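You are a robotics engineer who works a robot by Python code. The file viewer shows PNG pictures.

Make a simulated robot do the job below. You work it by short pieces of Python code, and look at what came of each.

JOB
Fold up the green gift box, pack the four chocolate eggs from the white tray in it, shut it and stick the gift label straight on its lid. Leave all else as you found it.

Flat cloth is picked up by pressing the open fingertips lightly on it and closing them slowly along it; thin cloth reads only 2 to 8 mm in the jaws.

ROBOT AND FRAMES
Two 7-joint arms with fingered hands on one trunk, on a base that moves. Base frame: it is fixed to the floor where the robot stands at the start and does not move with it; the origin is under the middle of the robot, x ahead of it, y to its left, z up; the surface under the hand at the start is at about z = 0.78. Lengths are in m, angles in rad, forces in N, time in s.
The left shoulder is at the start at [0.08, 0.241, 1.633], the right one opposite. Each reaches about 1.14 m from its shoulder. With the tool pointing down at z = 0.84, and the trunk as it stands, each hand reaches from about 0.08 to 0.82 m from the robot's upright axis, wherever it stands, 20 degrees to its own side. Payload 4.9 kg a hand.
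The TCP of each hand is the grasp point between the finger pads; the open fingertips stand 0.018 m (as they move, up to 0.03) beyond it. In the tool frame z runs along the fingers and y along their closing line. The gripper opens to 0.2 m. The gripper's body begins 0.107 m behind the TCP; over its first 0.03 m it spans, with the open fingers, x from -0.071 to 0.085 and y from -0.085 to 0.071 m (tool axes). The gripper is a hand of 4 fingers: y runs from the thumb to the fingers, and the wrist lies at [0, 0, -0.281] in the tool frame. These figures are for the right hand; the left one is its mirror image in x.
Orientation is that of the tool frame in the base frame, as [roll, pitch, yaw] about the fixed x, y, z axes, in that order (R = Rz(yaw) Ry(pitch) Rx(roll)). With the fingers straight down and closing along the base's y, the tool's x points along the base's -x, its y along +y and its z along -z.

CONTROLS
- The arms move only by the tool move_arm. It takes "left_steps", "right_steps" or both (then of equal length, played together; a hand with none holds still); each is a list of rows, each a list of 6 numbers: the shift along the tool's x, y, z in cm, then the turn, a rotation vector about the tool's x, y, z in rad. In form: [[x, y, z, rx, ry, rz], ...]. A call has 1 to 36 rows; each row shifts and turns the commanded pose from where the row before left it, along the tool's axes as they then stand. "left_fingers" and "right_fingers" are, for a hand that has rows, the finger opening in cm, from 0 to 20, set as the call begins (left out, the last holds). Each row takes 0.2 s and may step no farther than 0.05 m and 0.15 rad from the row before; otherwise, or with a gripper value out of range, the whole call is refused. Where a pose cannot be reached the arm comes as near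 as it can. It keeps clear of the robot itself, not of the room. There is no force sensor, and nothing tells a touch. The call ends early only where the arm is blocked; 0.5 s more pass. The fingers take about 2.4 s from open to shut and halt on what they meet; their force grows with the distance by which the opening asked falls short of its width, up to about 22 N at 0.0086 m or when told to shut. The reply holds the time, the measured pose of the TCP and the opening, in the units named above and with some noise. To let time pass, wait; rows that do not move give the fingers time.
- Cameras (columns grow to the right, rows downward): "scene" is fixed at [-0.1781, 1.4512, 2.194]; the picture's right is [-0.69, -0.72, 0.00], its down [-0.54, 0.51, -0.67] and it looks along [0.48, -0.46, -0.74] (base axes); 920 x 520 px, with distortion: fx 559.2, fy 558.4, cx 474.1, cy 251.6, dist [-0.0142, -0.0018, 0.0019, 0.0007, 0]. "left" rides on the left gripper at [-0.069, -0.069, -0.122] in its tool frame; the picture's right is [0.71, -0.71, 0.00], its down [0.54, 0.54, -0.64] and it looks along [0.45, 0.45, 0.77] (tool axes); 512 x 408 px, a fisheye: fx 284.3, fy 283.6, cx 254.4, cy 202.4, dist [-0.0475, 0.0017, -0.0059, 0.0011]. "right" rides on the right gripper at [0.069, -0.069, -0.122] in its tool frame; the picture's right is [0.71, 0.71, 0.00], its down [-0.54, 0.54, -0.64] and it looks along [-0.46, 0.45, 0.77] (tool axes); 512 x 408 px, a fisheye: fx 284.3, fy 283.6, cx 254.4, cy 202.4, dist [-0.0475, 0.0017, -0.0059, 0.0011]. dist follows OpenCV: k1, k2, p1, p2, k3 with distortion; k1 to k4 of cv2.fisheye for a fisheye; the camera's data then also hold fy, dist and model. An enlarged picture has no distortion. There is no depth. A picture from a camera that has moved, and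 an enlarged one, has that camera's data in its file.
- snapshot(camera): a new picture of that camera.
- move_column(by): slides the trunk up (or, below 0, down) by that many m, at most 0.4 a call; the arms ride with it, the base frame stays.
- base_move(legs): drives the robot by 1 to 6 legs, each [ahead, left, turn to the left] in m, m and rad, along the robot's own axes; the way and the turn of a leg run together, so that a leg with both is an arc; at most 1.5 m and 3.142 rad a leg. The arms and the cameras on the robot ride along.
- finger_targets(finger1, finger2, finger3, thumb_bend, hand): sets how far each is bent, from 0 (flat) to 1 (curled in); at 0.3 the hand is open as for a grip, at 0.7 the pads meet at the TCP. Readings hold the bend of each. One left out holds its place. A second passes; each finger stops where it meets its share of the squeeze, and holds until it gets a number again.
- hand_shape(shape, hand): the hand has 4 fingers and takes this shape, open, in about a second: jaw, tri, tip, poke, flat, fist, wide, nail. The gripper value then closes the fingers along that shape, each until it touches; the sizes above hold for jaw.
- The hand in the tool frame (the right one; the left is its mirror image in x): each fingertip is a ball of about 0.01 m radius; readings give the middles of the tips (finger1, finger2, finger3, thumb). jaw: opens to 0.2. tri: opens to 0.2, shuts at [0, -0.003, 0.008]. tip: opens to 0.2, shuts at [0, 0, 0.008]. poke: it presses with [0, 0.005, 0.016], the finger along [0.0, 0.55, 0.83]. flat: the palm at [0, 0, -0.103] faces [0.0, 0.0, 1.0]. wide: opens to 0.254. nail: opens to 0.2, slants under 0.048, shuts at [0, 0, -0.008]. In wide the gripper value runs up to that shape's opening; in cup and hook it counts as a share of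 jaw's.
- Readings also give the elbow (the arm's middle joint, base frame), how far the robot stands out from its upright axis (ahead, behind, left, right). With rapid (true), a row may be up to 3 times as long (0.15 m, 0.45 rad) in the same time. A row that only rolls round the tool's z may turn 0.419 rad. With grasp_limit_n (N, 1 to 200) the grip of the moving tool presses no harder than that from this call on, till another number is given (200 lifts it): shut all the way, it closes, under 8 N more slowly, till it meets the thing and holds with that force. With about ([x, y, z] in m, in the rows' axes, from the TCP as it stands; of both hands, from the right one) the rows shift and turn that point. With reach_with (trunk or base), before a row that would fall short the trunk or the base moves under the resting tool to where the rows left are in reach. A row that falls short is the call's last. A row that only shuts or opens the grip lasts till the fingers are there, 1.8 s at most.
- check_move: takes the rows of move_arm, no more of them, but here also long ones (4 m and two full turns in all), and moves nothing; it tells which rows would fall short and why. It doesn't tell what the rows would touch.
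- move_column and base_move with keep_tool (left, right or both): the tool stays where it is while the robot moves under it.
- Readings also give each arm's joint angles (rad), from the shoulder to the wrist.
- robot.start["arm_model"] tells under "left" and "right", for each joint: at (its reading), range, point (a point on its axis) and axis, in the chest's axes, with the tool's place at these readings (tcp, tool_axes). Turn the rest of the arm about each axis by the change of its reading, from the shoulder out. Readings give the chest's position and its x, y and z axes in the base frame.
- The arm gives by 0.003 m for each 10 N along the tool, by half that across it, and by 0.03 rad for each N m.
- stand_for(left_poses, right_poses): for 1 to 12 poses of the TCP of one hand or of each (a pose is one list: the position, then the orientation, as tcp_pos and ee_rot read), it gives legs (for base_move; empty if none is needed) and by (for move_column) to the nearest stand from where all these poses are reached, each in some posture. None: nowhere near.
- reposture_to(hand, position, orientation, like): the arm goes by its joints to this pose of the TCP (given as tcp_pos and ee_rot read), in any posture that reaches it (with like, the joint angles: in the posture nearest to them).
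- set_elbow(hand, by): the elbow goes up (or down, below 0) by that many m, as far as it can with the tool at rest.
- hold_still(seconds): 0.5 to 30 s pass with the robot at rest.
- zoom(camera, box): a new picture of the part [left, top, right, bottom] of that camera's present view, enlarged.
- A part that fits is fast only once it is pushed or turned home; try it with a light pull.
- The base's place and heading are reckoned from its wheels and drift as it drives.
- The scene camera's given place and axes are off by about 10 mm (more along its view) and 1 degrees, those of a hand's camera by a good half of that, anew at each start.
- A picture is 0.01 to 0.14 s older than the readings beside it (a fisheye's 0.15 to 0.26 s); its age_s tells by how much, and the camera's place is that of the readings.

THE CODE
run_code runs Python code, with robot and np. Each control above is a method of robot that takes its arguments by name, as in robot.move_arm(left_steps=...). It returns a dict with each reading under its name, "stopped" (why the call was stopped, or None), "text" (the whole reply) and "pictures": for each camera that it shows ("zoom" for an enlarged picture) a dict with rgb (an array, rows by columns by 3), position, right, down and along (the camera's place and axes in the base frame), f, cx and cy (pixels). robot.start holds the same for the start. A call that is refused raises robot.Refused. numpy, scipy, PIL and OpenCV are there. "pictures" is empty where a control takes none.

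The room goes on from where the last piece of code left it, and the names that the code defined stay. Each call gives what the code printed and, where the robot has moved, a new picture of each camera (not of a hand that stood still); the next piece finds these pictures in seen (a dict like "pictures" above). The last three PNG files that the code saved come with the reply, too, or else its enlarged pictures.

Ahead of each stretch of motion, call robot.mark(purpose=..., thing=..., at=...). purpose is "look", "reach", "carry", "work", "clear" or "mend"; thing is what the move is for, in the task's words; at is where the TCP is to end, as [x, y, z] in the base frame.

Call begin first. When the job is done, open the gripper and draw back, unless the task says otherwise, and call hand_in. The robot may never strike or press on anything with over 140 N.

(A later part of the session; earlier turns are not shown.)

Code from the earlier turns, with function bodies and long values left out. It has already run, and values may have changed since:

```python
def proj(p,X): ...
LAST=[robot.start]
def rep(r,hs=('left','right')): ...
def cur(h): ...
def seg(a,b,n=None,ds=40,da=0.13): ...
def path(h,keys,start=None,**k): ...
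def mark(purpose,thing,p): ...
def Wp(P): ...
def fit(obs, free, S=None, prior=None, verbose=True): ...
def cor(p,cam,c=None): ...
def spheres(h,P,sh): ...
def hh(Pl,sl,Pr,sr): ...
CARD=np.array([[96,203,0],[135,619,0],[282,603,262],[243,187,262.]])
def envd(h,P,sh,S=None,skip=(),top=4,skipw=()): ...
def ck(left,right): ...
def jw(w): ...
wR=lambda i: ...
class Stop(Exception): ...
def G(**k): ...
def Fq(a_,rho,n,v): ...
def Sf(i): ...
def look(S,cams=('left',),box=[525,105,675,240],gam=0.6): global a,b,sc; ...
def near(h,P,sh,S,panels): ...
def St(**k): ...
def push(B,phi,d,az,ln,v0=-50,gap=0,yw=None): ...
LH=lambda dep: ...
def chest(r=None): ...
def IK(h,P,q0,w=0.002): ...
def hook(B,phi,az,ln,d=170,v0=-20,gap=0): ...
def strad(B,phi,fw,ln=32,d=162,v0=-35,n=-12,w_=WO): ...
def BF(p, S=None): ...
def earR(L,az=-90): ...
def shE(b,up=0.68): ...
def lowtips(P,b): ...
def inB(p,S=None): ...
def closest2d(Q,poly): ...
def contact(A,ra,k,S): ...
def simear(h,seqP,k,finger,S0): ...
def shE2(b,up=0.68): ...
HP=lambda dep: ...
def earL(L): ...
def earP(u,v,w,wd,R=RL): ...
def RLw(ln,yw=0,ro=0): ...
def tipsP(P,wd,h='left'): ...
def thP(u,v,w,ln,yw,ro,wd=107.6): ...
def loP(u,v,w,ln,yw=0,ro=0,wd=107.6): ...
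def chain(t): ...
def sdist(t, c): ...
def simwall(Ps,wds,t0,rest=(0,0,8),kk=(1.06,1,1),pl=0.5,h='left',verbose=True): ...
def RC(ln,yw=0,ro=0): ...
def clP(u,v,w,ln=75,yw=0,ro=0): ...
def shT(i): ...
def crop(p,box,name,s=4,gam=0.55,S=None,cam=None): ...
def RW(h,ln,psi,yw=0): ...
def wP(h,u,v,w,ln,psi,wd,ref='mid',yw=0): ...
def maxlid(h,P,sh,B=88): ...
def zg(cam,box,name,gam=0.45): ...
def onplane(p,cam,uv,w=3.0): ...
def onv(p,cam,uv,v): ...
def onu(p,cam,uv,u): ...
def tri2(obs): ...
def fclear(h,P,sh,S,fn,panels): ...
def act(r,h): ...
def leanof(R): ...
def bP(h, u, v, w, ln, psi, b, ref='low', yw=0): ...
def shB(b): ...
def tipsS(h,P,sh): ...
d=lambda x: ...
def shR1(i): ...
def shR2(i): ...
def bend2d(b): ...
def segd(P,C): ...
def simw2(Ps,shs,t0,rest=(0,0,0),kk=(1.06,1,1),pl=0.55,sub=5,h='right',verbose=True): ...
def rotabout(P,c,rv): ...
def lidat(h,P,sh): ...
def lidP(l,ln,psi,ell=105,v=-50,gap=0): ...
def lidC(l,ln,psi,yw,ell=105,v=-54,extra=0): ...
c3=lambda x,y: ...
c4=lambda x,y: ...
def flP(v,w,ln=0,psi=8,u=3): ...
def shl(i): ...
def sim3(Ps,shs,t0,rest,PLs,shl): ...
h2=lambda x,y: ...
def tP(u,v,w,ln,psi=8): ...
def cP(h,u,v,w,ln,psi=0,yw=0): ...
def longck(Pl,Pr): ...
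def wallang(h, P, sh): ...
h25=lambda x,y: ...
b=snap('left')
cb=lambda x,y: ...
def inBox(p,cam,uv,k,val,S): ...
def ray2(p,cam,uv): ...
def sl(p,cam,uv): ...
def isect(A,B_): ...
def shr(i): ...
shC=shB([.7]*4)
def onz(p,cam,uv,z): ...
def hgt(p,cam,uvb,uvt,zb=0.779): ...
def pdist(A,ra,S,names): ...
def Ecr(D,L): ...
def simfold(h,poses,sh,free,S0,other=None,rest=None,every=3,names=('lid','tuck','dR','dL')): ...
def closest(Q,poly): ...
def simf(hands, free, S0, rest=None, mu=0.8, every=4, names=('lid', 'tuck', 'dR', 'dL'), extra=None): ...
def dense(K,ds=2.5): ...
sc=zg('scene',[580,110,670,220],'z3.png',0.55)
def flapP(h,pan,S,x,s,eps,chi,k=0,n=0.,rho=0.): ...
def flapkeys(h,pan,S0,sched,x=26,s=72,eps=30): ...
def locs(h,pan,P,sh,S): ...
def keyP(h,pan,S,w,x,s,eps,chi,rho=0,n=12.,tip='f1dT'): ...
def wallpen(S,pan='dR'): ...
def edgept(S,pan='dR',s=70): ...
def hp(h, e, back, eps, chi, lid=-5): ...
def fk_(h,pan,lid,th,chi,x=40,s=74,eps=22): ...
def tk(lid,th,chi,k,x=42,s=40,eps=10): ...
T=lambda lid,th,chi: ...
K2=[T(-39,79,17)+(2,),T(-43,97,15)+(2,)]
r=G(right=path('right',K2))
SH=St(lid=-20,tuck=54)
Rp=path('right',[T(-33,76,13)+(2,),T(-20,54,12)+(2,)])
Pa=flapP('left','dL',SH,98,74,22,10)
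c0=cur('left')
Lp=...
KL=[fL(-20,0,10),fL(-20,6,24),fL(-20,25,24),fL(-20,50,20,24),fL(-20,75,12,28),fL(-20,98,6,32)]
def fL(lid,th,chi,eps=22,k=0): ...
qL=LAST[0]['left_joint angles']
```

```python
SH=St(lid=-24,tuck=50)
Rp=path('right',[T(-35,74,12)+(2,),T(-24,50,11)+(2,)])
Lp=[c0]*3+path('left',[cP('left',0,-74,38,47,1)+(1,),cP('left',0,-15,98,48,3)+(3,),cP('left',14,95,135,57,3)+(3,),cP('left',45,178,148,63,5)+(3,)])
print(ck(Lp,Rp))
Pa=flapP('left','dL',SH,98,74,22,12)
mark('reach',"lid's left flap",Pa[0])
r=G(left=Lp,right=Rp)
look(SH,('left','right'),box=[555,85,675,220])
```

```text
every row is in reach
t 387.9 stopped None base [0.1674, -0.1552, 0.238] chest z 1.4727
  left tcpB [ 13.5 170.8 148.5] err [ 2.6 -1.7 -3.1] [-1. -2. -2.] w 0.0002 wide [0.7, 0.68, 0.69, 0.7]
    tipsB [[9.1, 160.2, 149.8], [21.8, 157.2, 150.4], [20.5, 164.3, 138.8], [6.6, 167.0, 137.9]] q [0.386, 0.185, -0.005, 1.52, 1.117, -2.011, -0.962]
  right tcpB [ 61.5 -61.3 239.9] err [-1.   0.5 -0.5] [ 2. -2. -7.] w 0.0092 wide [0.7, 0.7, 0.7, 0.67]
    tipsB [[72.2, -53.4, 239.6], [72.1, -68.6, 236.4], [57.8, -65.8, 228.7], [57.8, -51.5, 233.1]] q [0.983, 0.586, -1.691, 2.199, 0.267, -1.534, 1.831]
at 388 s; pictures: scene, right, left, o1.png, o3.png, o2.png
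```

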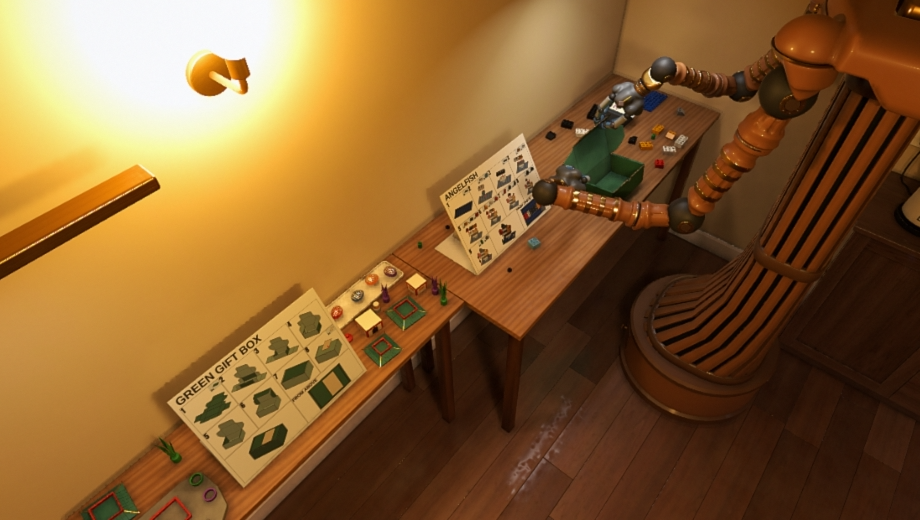

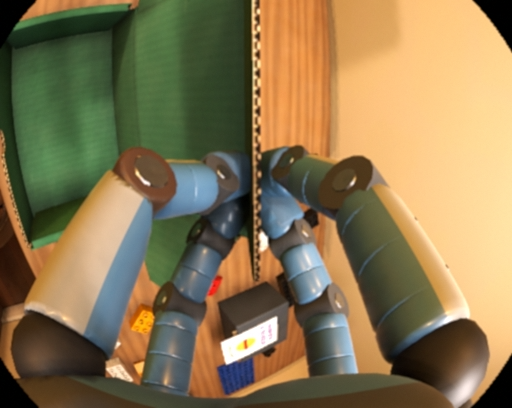

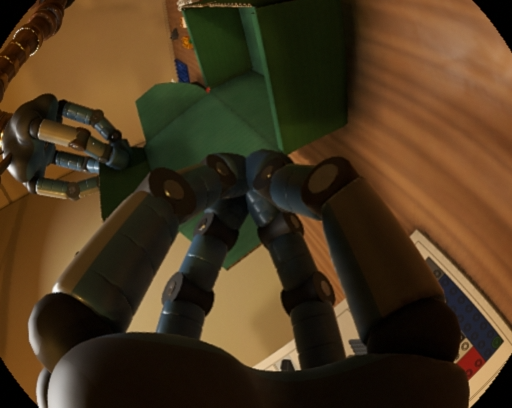

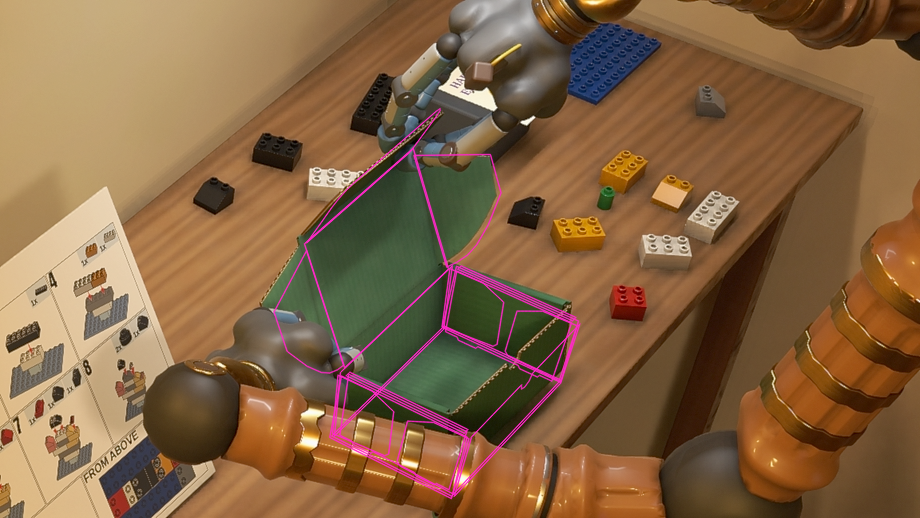

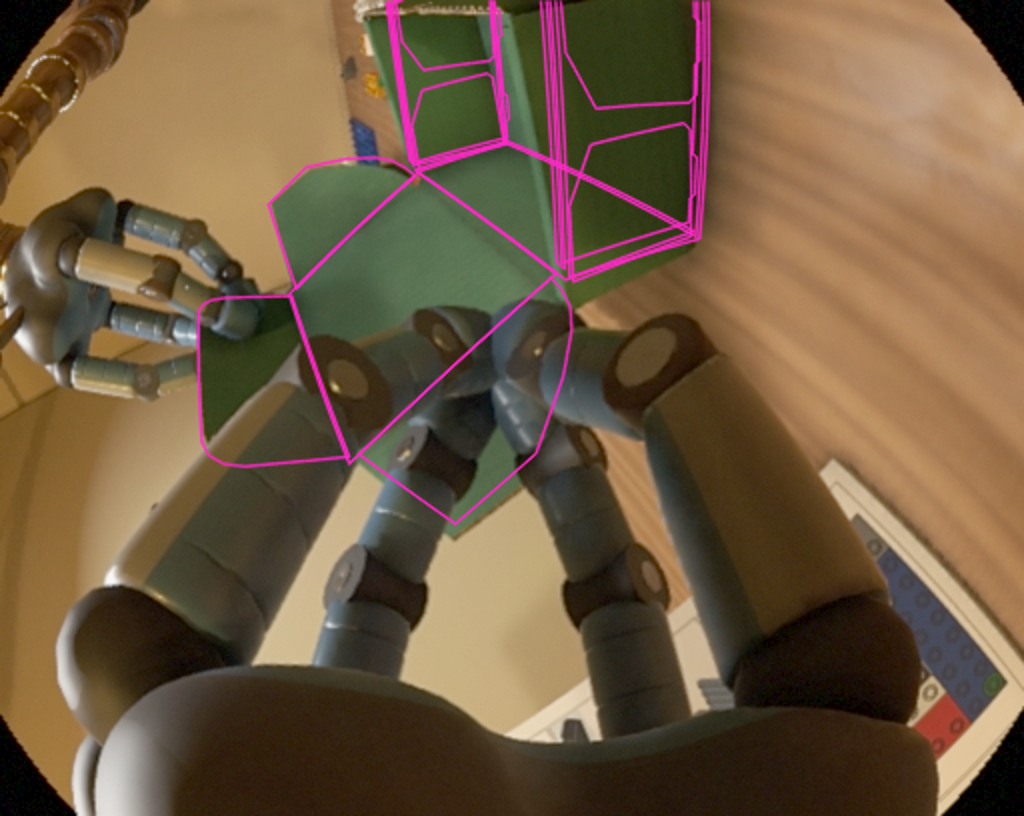

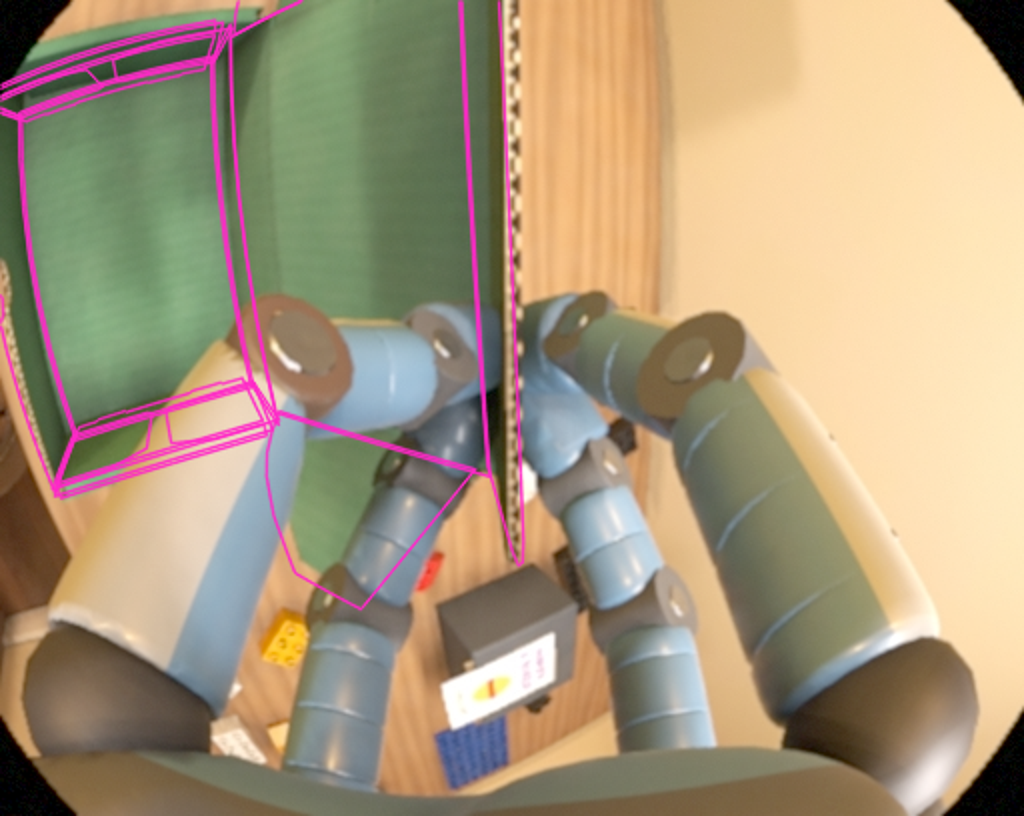

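```python
zl=zg('left',[160,40,360,160],'z1.png',0.45); zr=zg('right',[0,0,160,160],'z2.png',0.5); zl2=zg('left',[160,190,300,290],'z3.png',0.45)
```

```text
at 388 s; pictures: z1.png, z2.png, z3.png
```

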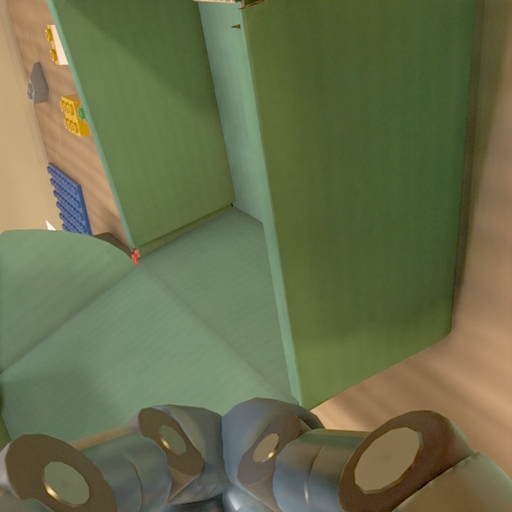

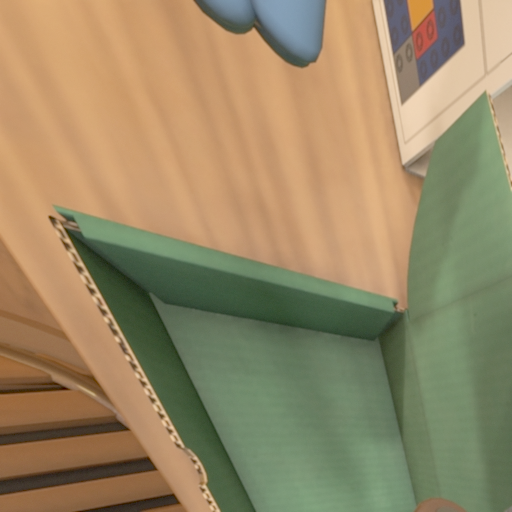

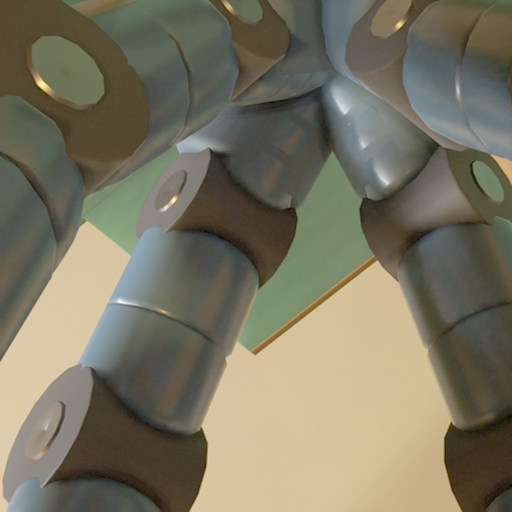

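```python
obs=[('left',zl,(450,332),'oL',(67.5,108,-1.5)),('left',zl,(305,410),'oL',(67.5,186.5,-1.5)),('left',zl2,(254,353),'dL',(243,166.5,1.5)),('left',b,(136,101),'dR',(243,-166.5,1.5)),('left',zl,(232,206),'base',(65,-99.5,1.5)),
('right',zr,(486,92),'dL',(243,166.5,1.5)),('right',zr,(53,217),'front',(-143.5,105,0)),('right',zr,(395,300),'oL',(67.5,186.5,0)),
('scene',sc,(571,304),'front',(-143.5,-105,0)),('scene',sc,(448,413),'front',(-143.5,105,0)),('scene',sc,(261,305),'dL',(243,166.5,1.5)),('scene',sc,(301,238),'lid',(276,97.5,1.5))]
S1=fit(obs,['u','v','yaw','lid','pitch','w','roll'],SH)
look(S1,('left','right'),box=[555,85,675,220])
```

```text
{'u': -47.7, 'v': -3.4, 'yaw': -7.8, 'lid': -9.6, 'pitch': 9.7, 'w': 12.6, 'roll': -0.3} res [2.  1.3 1.3 3.7 3.4 3.1 1.  2.7 1.1 2.1 1.5 3.6]
at 388 s; pictures: o1.png, o3.png, o2.png
```

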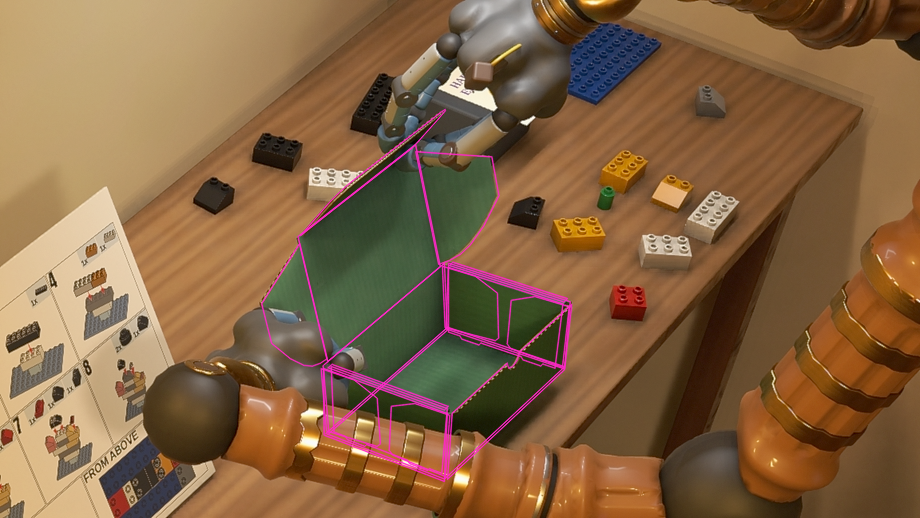

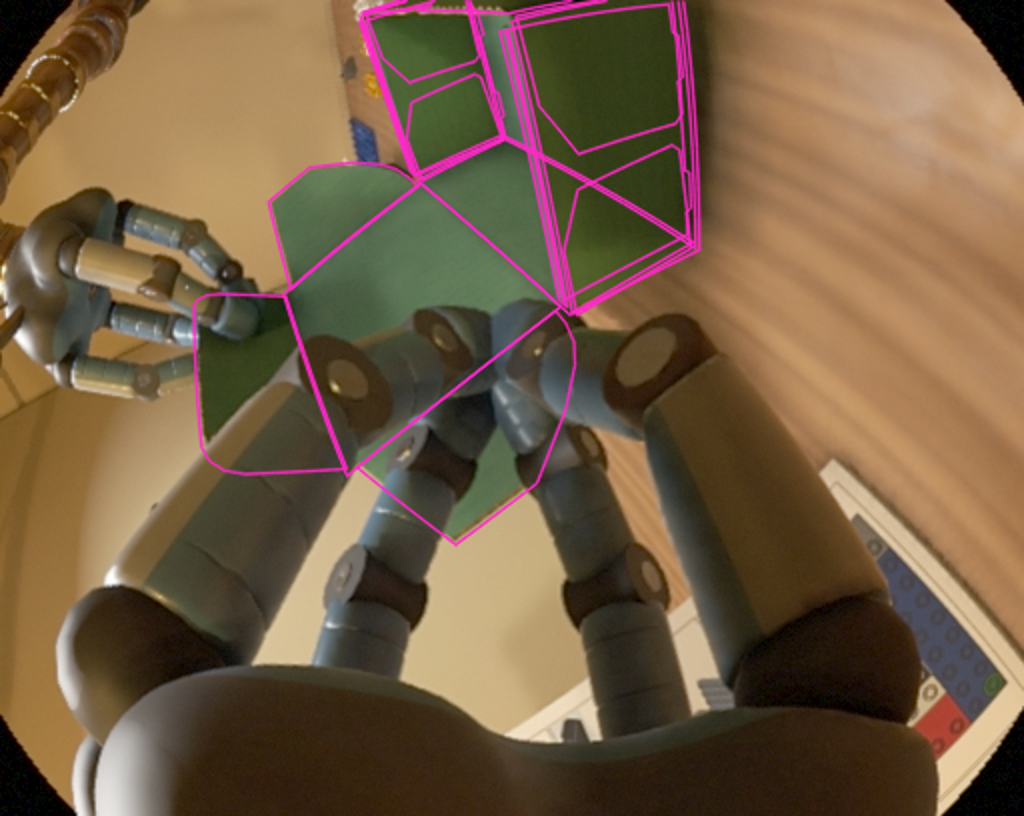

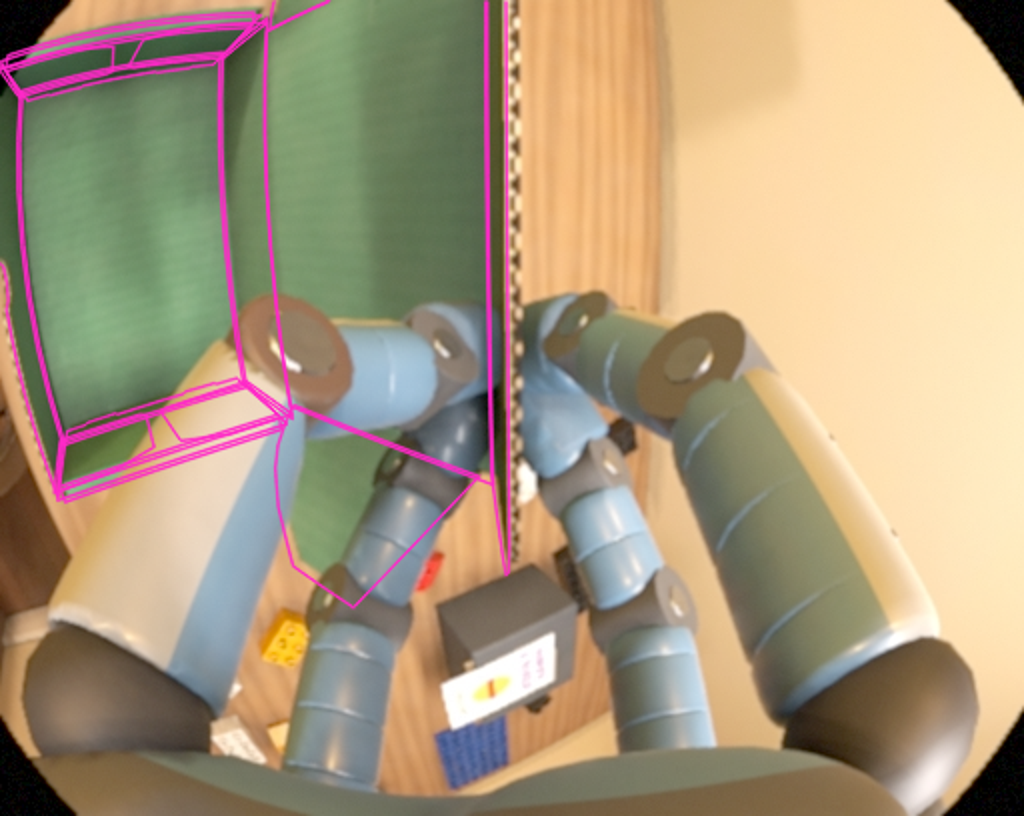

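```python
SP=dict(S1)
def fL(th,chi,x=40,eps=20): return flapP('left','dL',{**SP,'dL':th},x,74,eps,chi)
Pa=fL(0,16,x=94); Pg=fL(0,14)
Pm=(BF((72,212,151)),seg(cur('left'),Pa,2)[0][1])
pa=path('left',[Pm+(2,),Pa+(2,),Pg+(3,)])
print([envd('left',P,jw(42),SP,top=2) for P in pa],ck(pa,None))
PR=act(LAST[0],'right')
KL=[fL(6,24),fL(25,24),fL(50,19),fL(76,10),fL(98,2)]
print([hh(P,jw(12),PR,jw(12)) for P in KL], ck(pa+path('left',[k+(2,) for k in KL],start=Pg),None))
```

```text
[[(38.1, 'f2d', 'dL'), (69.3, 'f3p', 'CARD')], [(33.9, 'f2dT', 'dL'), (60.1, 'f3p', 'CARD')], [(16.3, 'f2dT', 'dL'), (39.9, 'f3p', 'CARD')], [(12.5, 'f1dT', 'dL'), (20.5, 'f3p', 'CARD')], [(9.2, 'f1dT', 'dL'), (20.5, 'f3p', 'CARD')], [(9.3, 'thdT', 'dL'), (20.5, 'f3p', 'CARD')], [(9.3, 'f3dT', 'dL'), (21.2, 'f3p', 'CARD')]] every row is in reach
[(138.6, 'f1m', 'thm'), (123.3, 'f1p', 'thm'), (93.8, 'f1p', 'thm'), (56.3, 'cam', 'thp'), (26.5, 'cam', 'thp')] every row is in reach
at 388 s; pictures: scene
```

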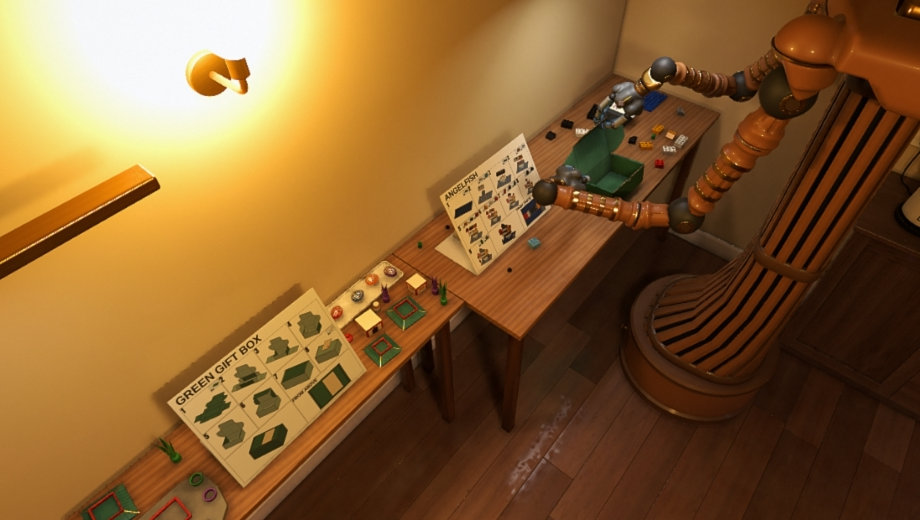

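```python
print(proj(cor(b,'left'),Wp(np.array(CARD))).round(0), proj(cor(sc,'scene'),Wp(np.array(CARD))).round(0))
def tri3(obs):
    X,e=tri2(obs); return BF(X).round(1),e
print(tri3([(b,'left',(417,230)),(sc,'scene',(215,471))]),tri3([(zr,'right',(404,164)),(sc,'scene',(215,471))]),CARD[0])
Pa=fL(0,22,x=92); Pg=fL(0,18)
Pm=(BF((70,208,151)),seg(cur('left'),Pa,2)[0][1])
pa=path('left',[Pm+(2,),Pa+(2,),Pg+(3,)])
print([envd('left',P,jw(42),SP,top=2) for P in pa])
```

```text
[[   420.    228.]
 [-10000. -10000.]
 [-10000. -10000.]
 [   194.    400.]] [[ 213.  473.]
 [ -64.  731.]
 [-204.  428.]
 [ 108.  187.]]
(array([ 94. , 204.3,   6.1]), [0.7, 0.7]) (array([ 95. , 206.7,   8.3]), [2.3, 2.3]) [ 96. 203.   0.]
[[(38.3, 'f2d', 'dL'), (71.7, 'f3p', 'CARD')], [(32.9, 'f2dT', 'dL'), (64.9, 'f3p', 'CARD')], [(14.7, 'f2dT', 'dL'), (45.8, 'f3p', 'CARD')], [(10.1, 'f1dT', 'dL'), (27.4, 'f3p', 'CARD')], [(8.7, 'f1dT', 'dL'), (26.5, 'f3p', 'CARD')], [(8.8, 'thdT', 'dL'), (25.7, 'f3p', 'CARD')], [(9.0, 'f2dT', 'dL'), (22.2, 'f1dT', 'lid')]]
at 388 s; pictures: none, as the robot has not moved
```

```python
r=G(left=pa,lf=4.2,quiet=True)
r=G(left=[Pg],lf=0)
look(SP,('left',),box=[545,85,675,225])
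```

```text
t 391.5 stopped None base [0.1674, -0.1553, 0.238] chest z 1.4741
  left tcpB [ 87.4 122.5 146.6] err [ 2.8 -2.6 -2.3] [ 2. -3. -2.] w 0.0083 wide [0.69, 0.69, 0.69, 0.68]
    tipsB [[79.7, 110.5, 153.4], [98.2, 113.0, 147.9], [93.4, 120.0, 132.5], [74.8, 118.1, 137.4]] q [0.271, 0.286, -0.002, 1.363, 1.134, -1.847, -0.506]
at 392 s; pictures: scene, left, sc.png, o1.png, o3.png
```

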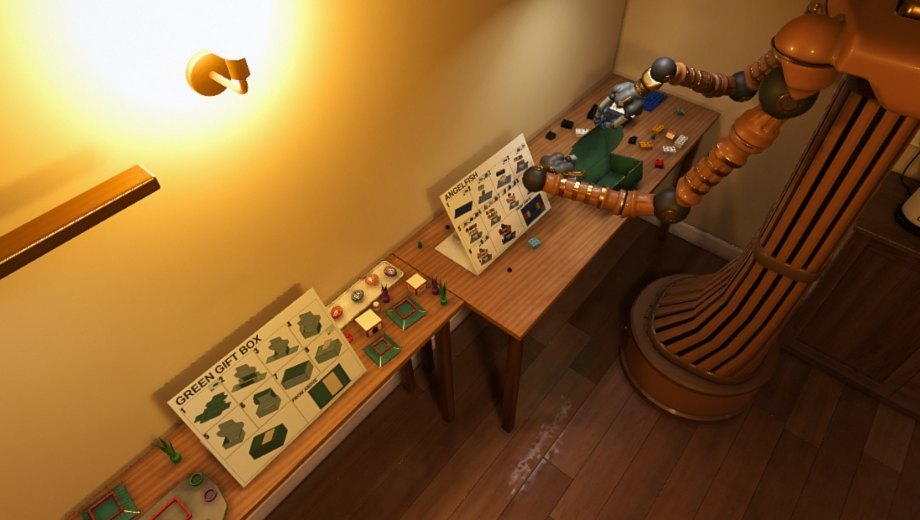

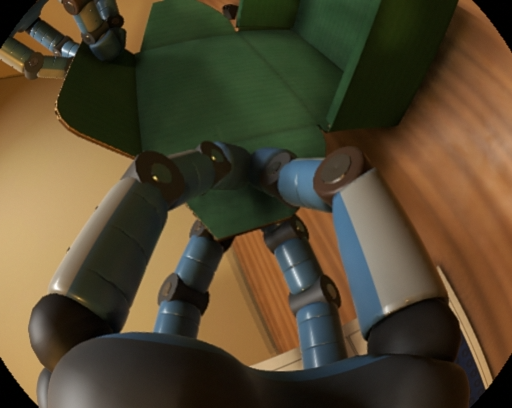

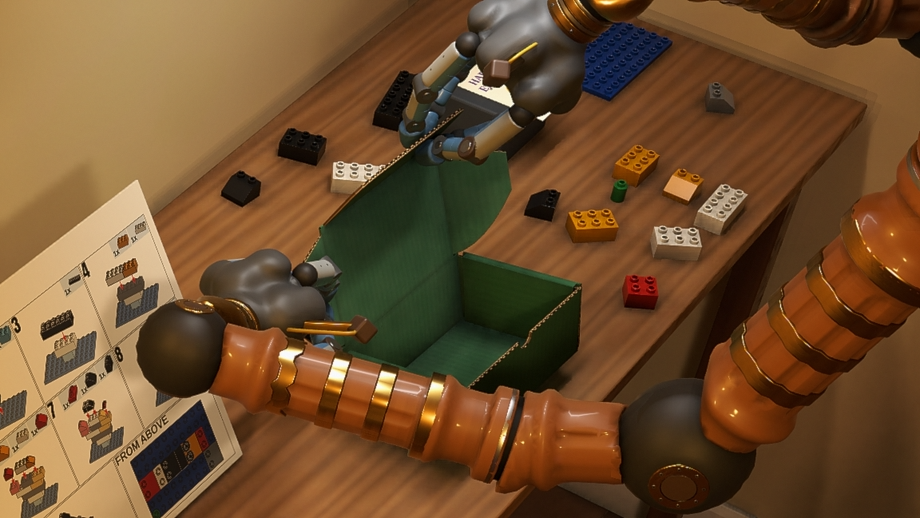

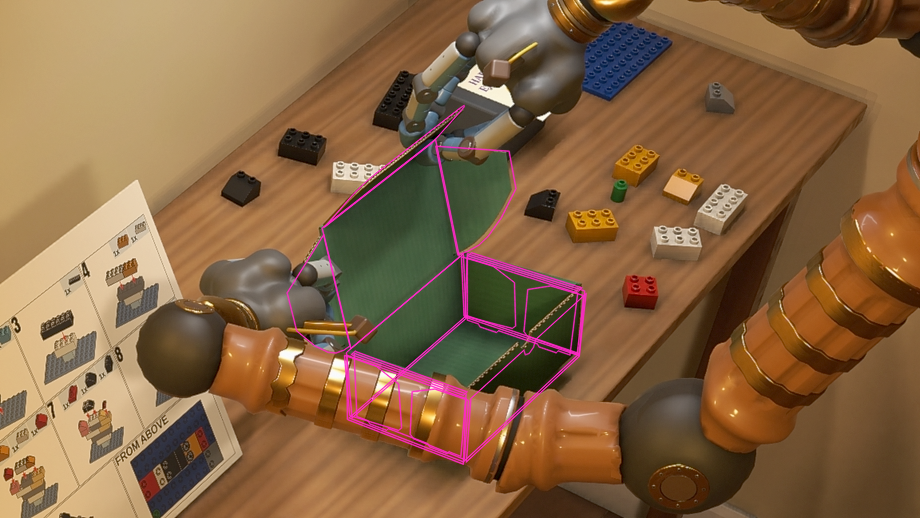

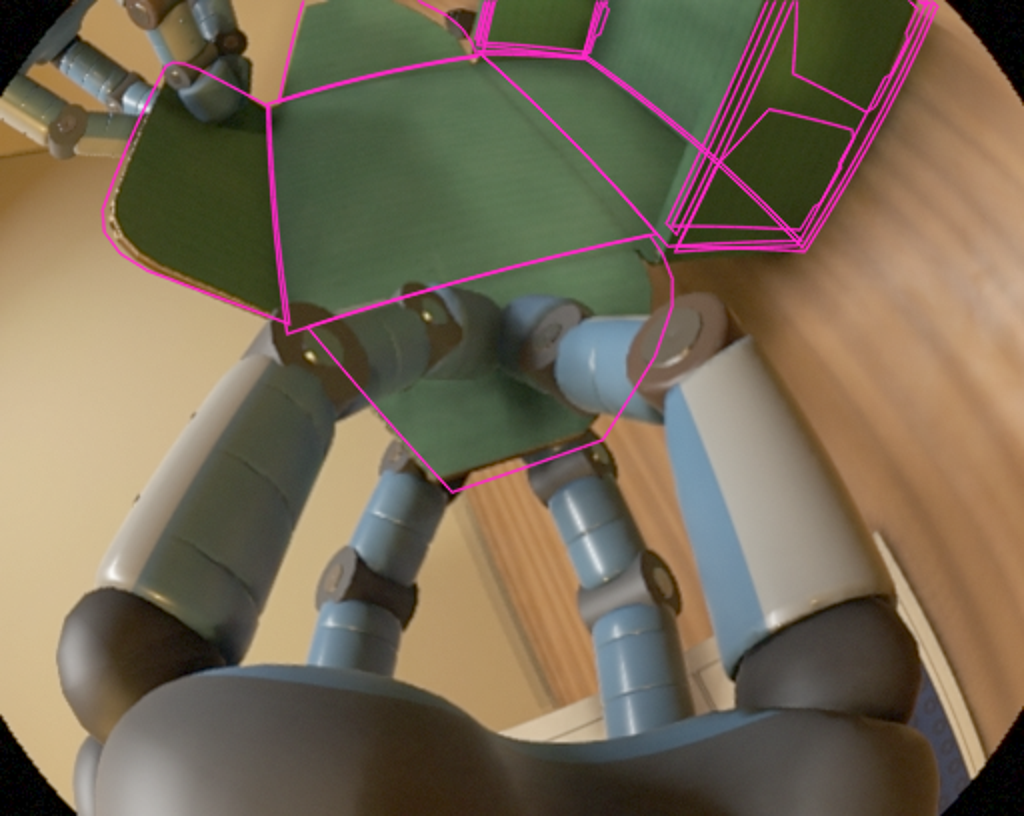

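```python
KL=[fL(8,24),fL(27,23),fL(50,19),fL(74,11)]
mark('work',"fold in the lid's left flap",fL(96,3)[0])
r=G(left=path('left',[KL[0]+(2,),KL[1]+(2,),KL[2]+(3,),KL[3]+(2,)])); rep(r,('right',))
look({**SP,'dL':76},('left','right'),box=[545,85,675,225])
```

```text
t 395.1 stopped None base [0.1674, -0.1553, 0.238] chest z 1.474
  left tcpB [ 41.6  92.7 164.2] err [ 1.3 -2.7 -2.5] [ 5. -3. -5.] w 0.0083 wide [0.7, 0.7, 0.7, 0.68]
    tipsB [[48.7, 82.5, 163.9], [53.1, 97.3, 163.4], [43.0, 100.8, 152.8], [38.3, 85.0, 153.0]] q [0.129, -0.271, -0.293, 2.187, 0.024, -1.121, 0.63]
t 395.1 stopped None base [0.1674, -0.1553, 0.238] chest z 1.474
  right tcpB [ 61.4 -64.9 239.3] err [-1.1 -3.  -1.1] [ 6. -1. -5.] w 0.0087 wide [0.7, 0.7, 0.7, 0.68]
    tipsB [[72.0, -56.9, 239.0], [72.2, -71.4, 236.5], [57.7, -69.2, 227.4], [57.7, -55.1, 232.5]] q [0.983, 0.586, -1.689, 2.196, 0.271, -1.532, 1.829]
at 395 s; pictures: scene, left, o1.png, o3.png, o2.png
```

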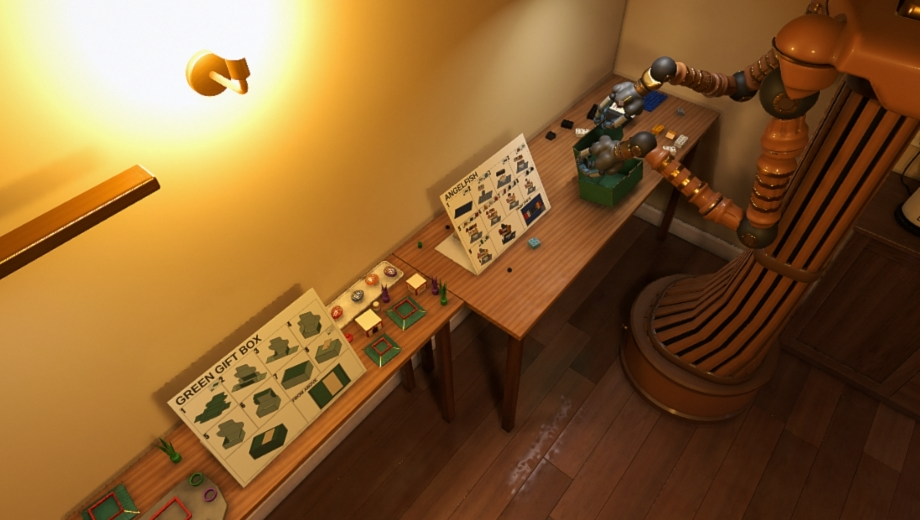

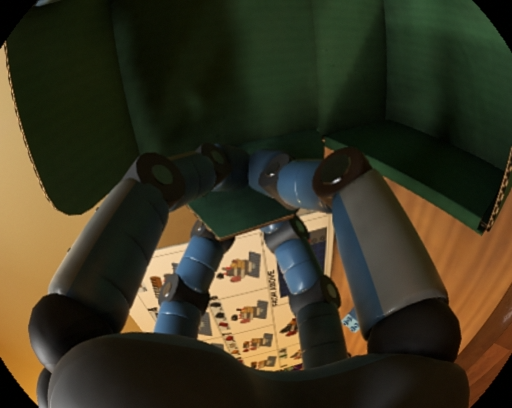

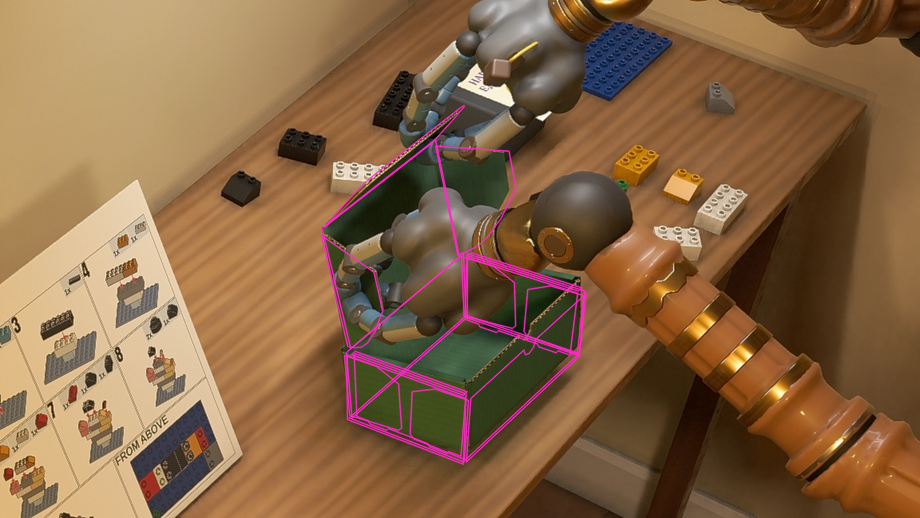

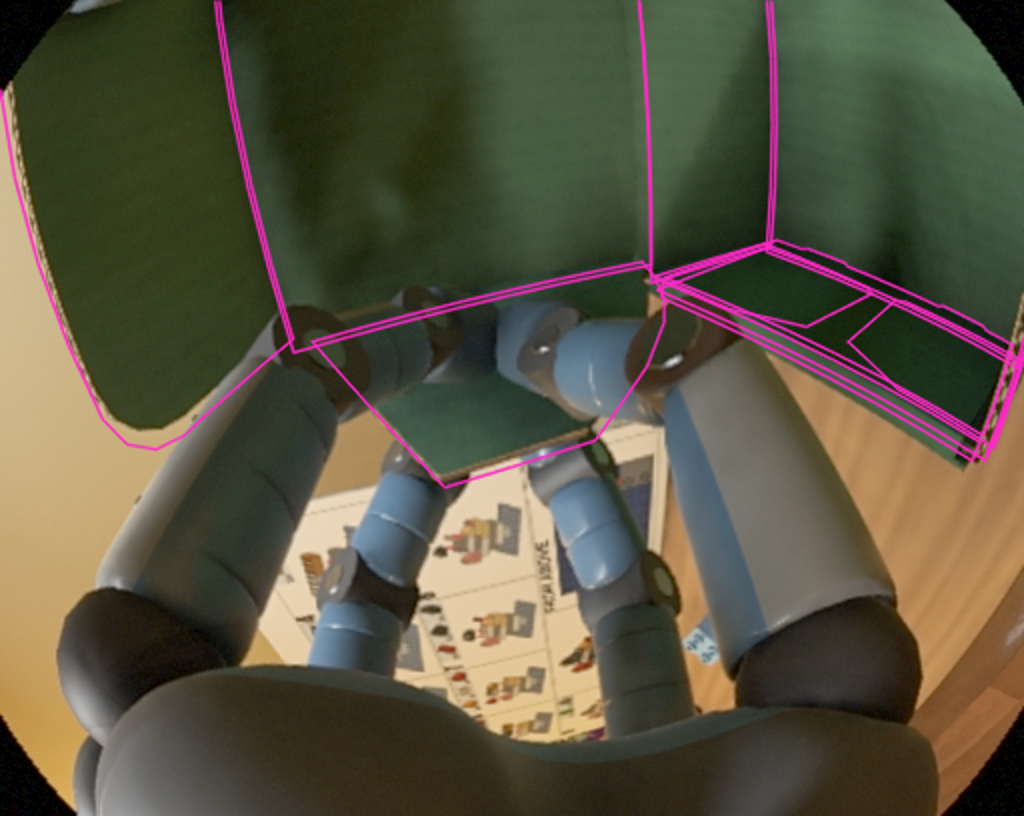

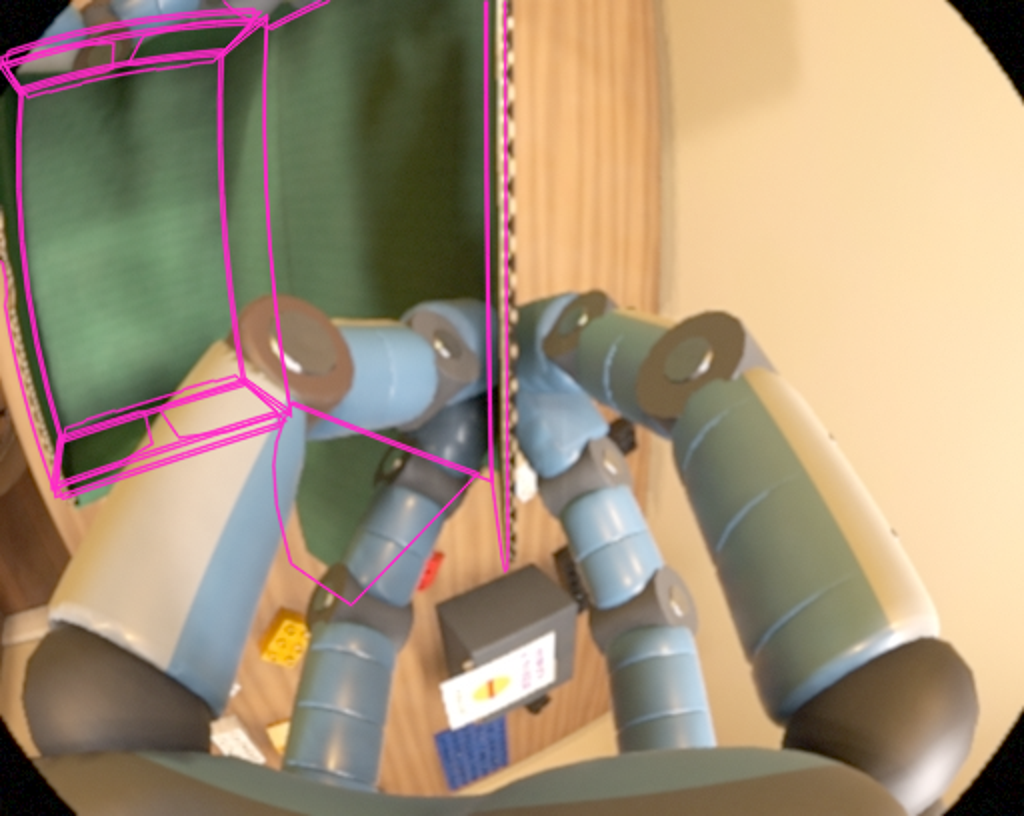

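```python
Pe=fL(99,5,eps=18); PR=act(LAST[0],'right'); print(hh(Pe,jw(12),PR,jw(12)),ck(path('left',[Pe+(3,)]),None))
r=G(left=path('left',[Pe+(3,)])); rep(r,('right',))
look({**SP,'dL':98},('left',),box=[545,85,675,225])
```

```text
(26.7, 'f1p', 'thp') every row is in reach
t 396.2 stopped None base [0.1674, -0.1553, 0.238] chest z 1.4747
  left tcpB [ 37.4  72.9 163.2] err [ 0.7 -3.1 -3.7] [3. 1. 1.] w 0.0083 wide [0.7, 0.7, 0.7, 0.68]
    tipsB [[47.3, 66.2, 162.6], [46.8, 81.0, 163.5], [36.4, 82.1, 152.6], [37.2, 65.7, 151.2]] q [0.12, -0.244, -0.552, 2.117, -0.571, -1.164, 1.189]
t 396.2 stopped None base [0.1674, -0.1553, 0.238] chest z 1.4747
  right tcpB [ 63.1 -65.3 239.5] err [ 0.6 -3.4 -0.9] [ 4. -2. -5.] w 0.0087 wide [0.7, 0.7, 0.7, 0.68]
    tipsB [[73.7, -57.3, 239.2], [73.8, -71.8, 236.7], [60.1, -70.5, 228.4], [59.4, -55.5, 232.7]] q [0.983, 0.588, -1.689, 2.197, 0.269, -1.534, 1.829]
at 396 s; pictures: scene, left, sc.png, o1.png, o3.png
```

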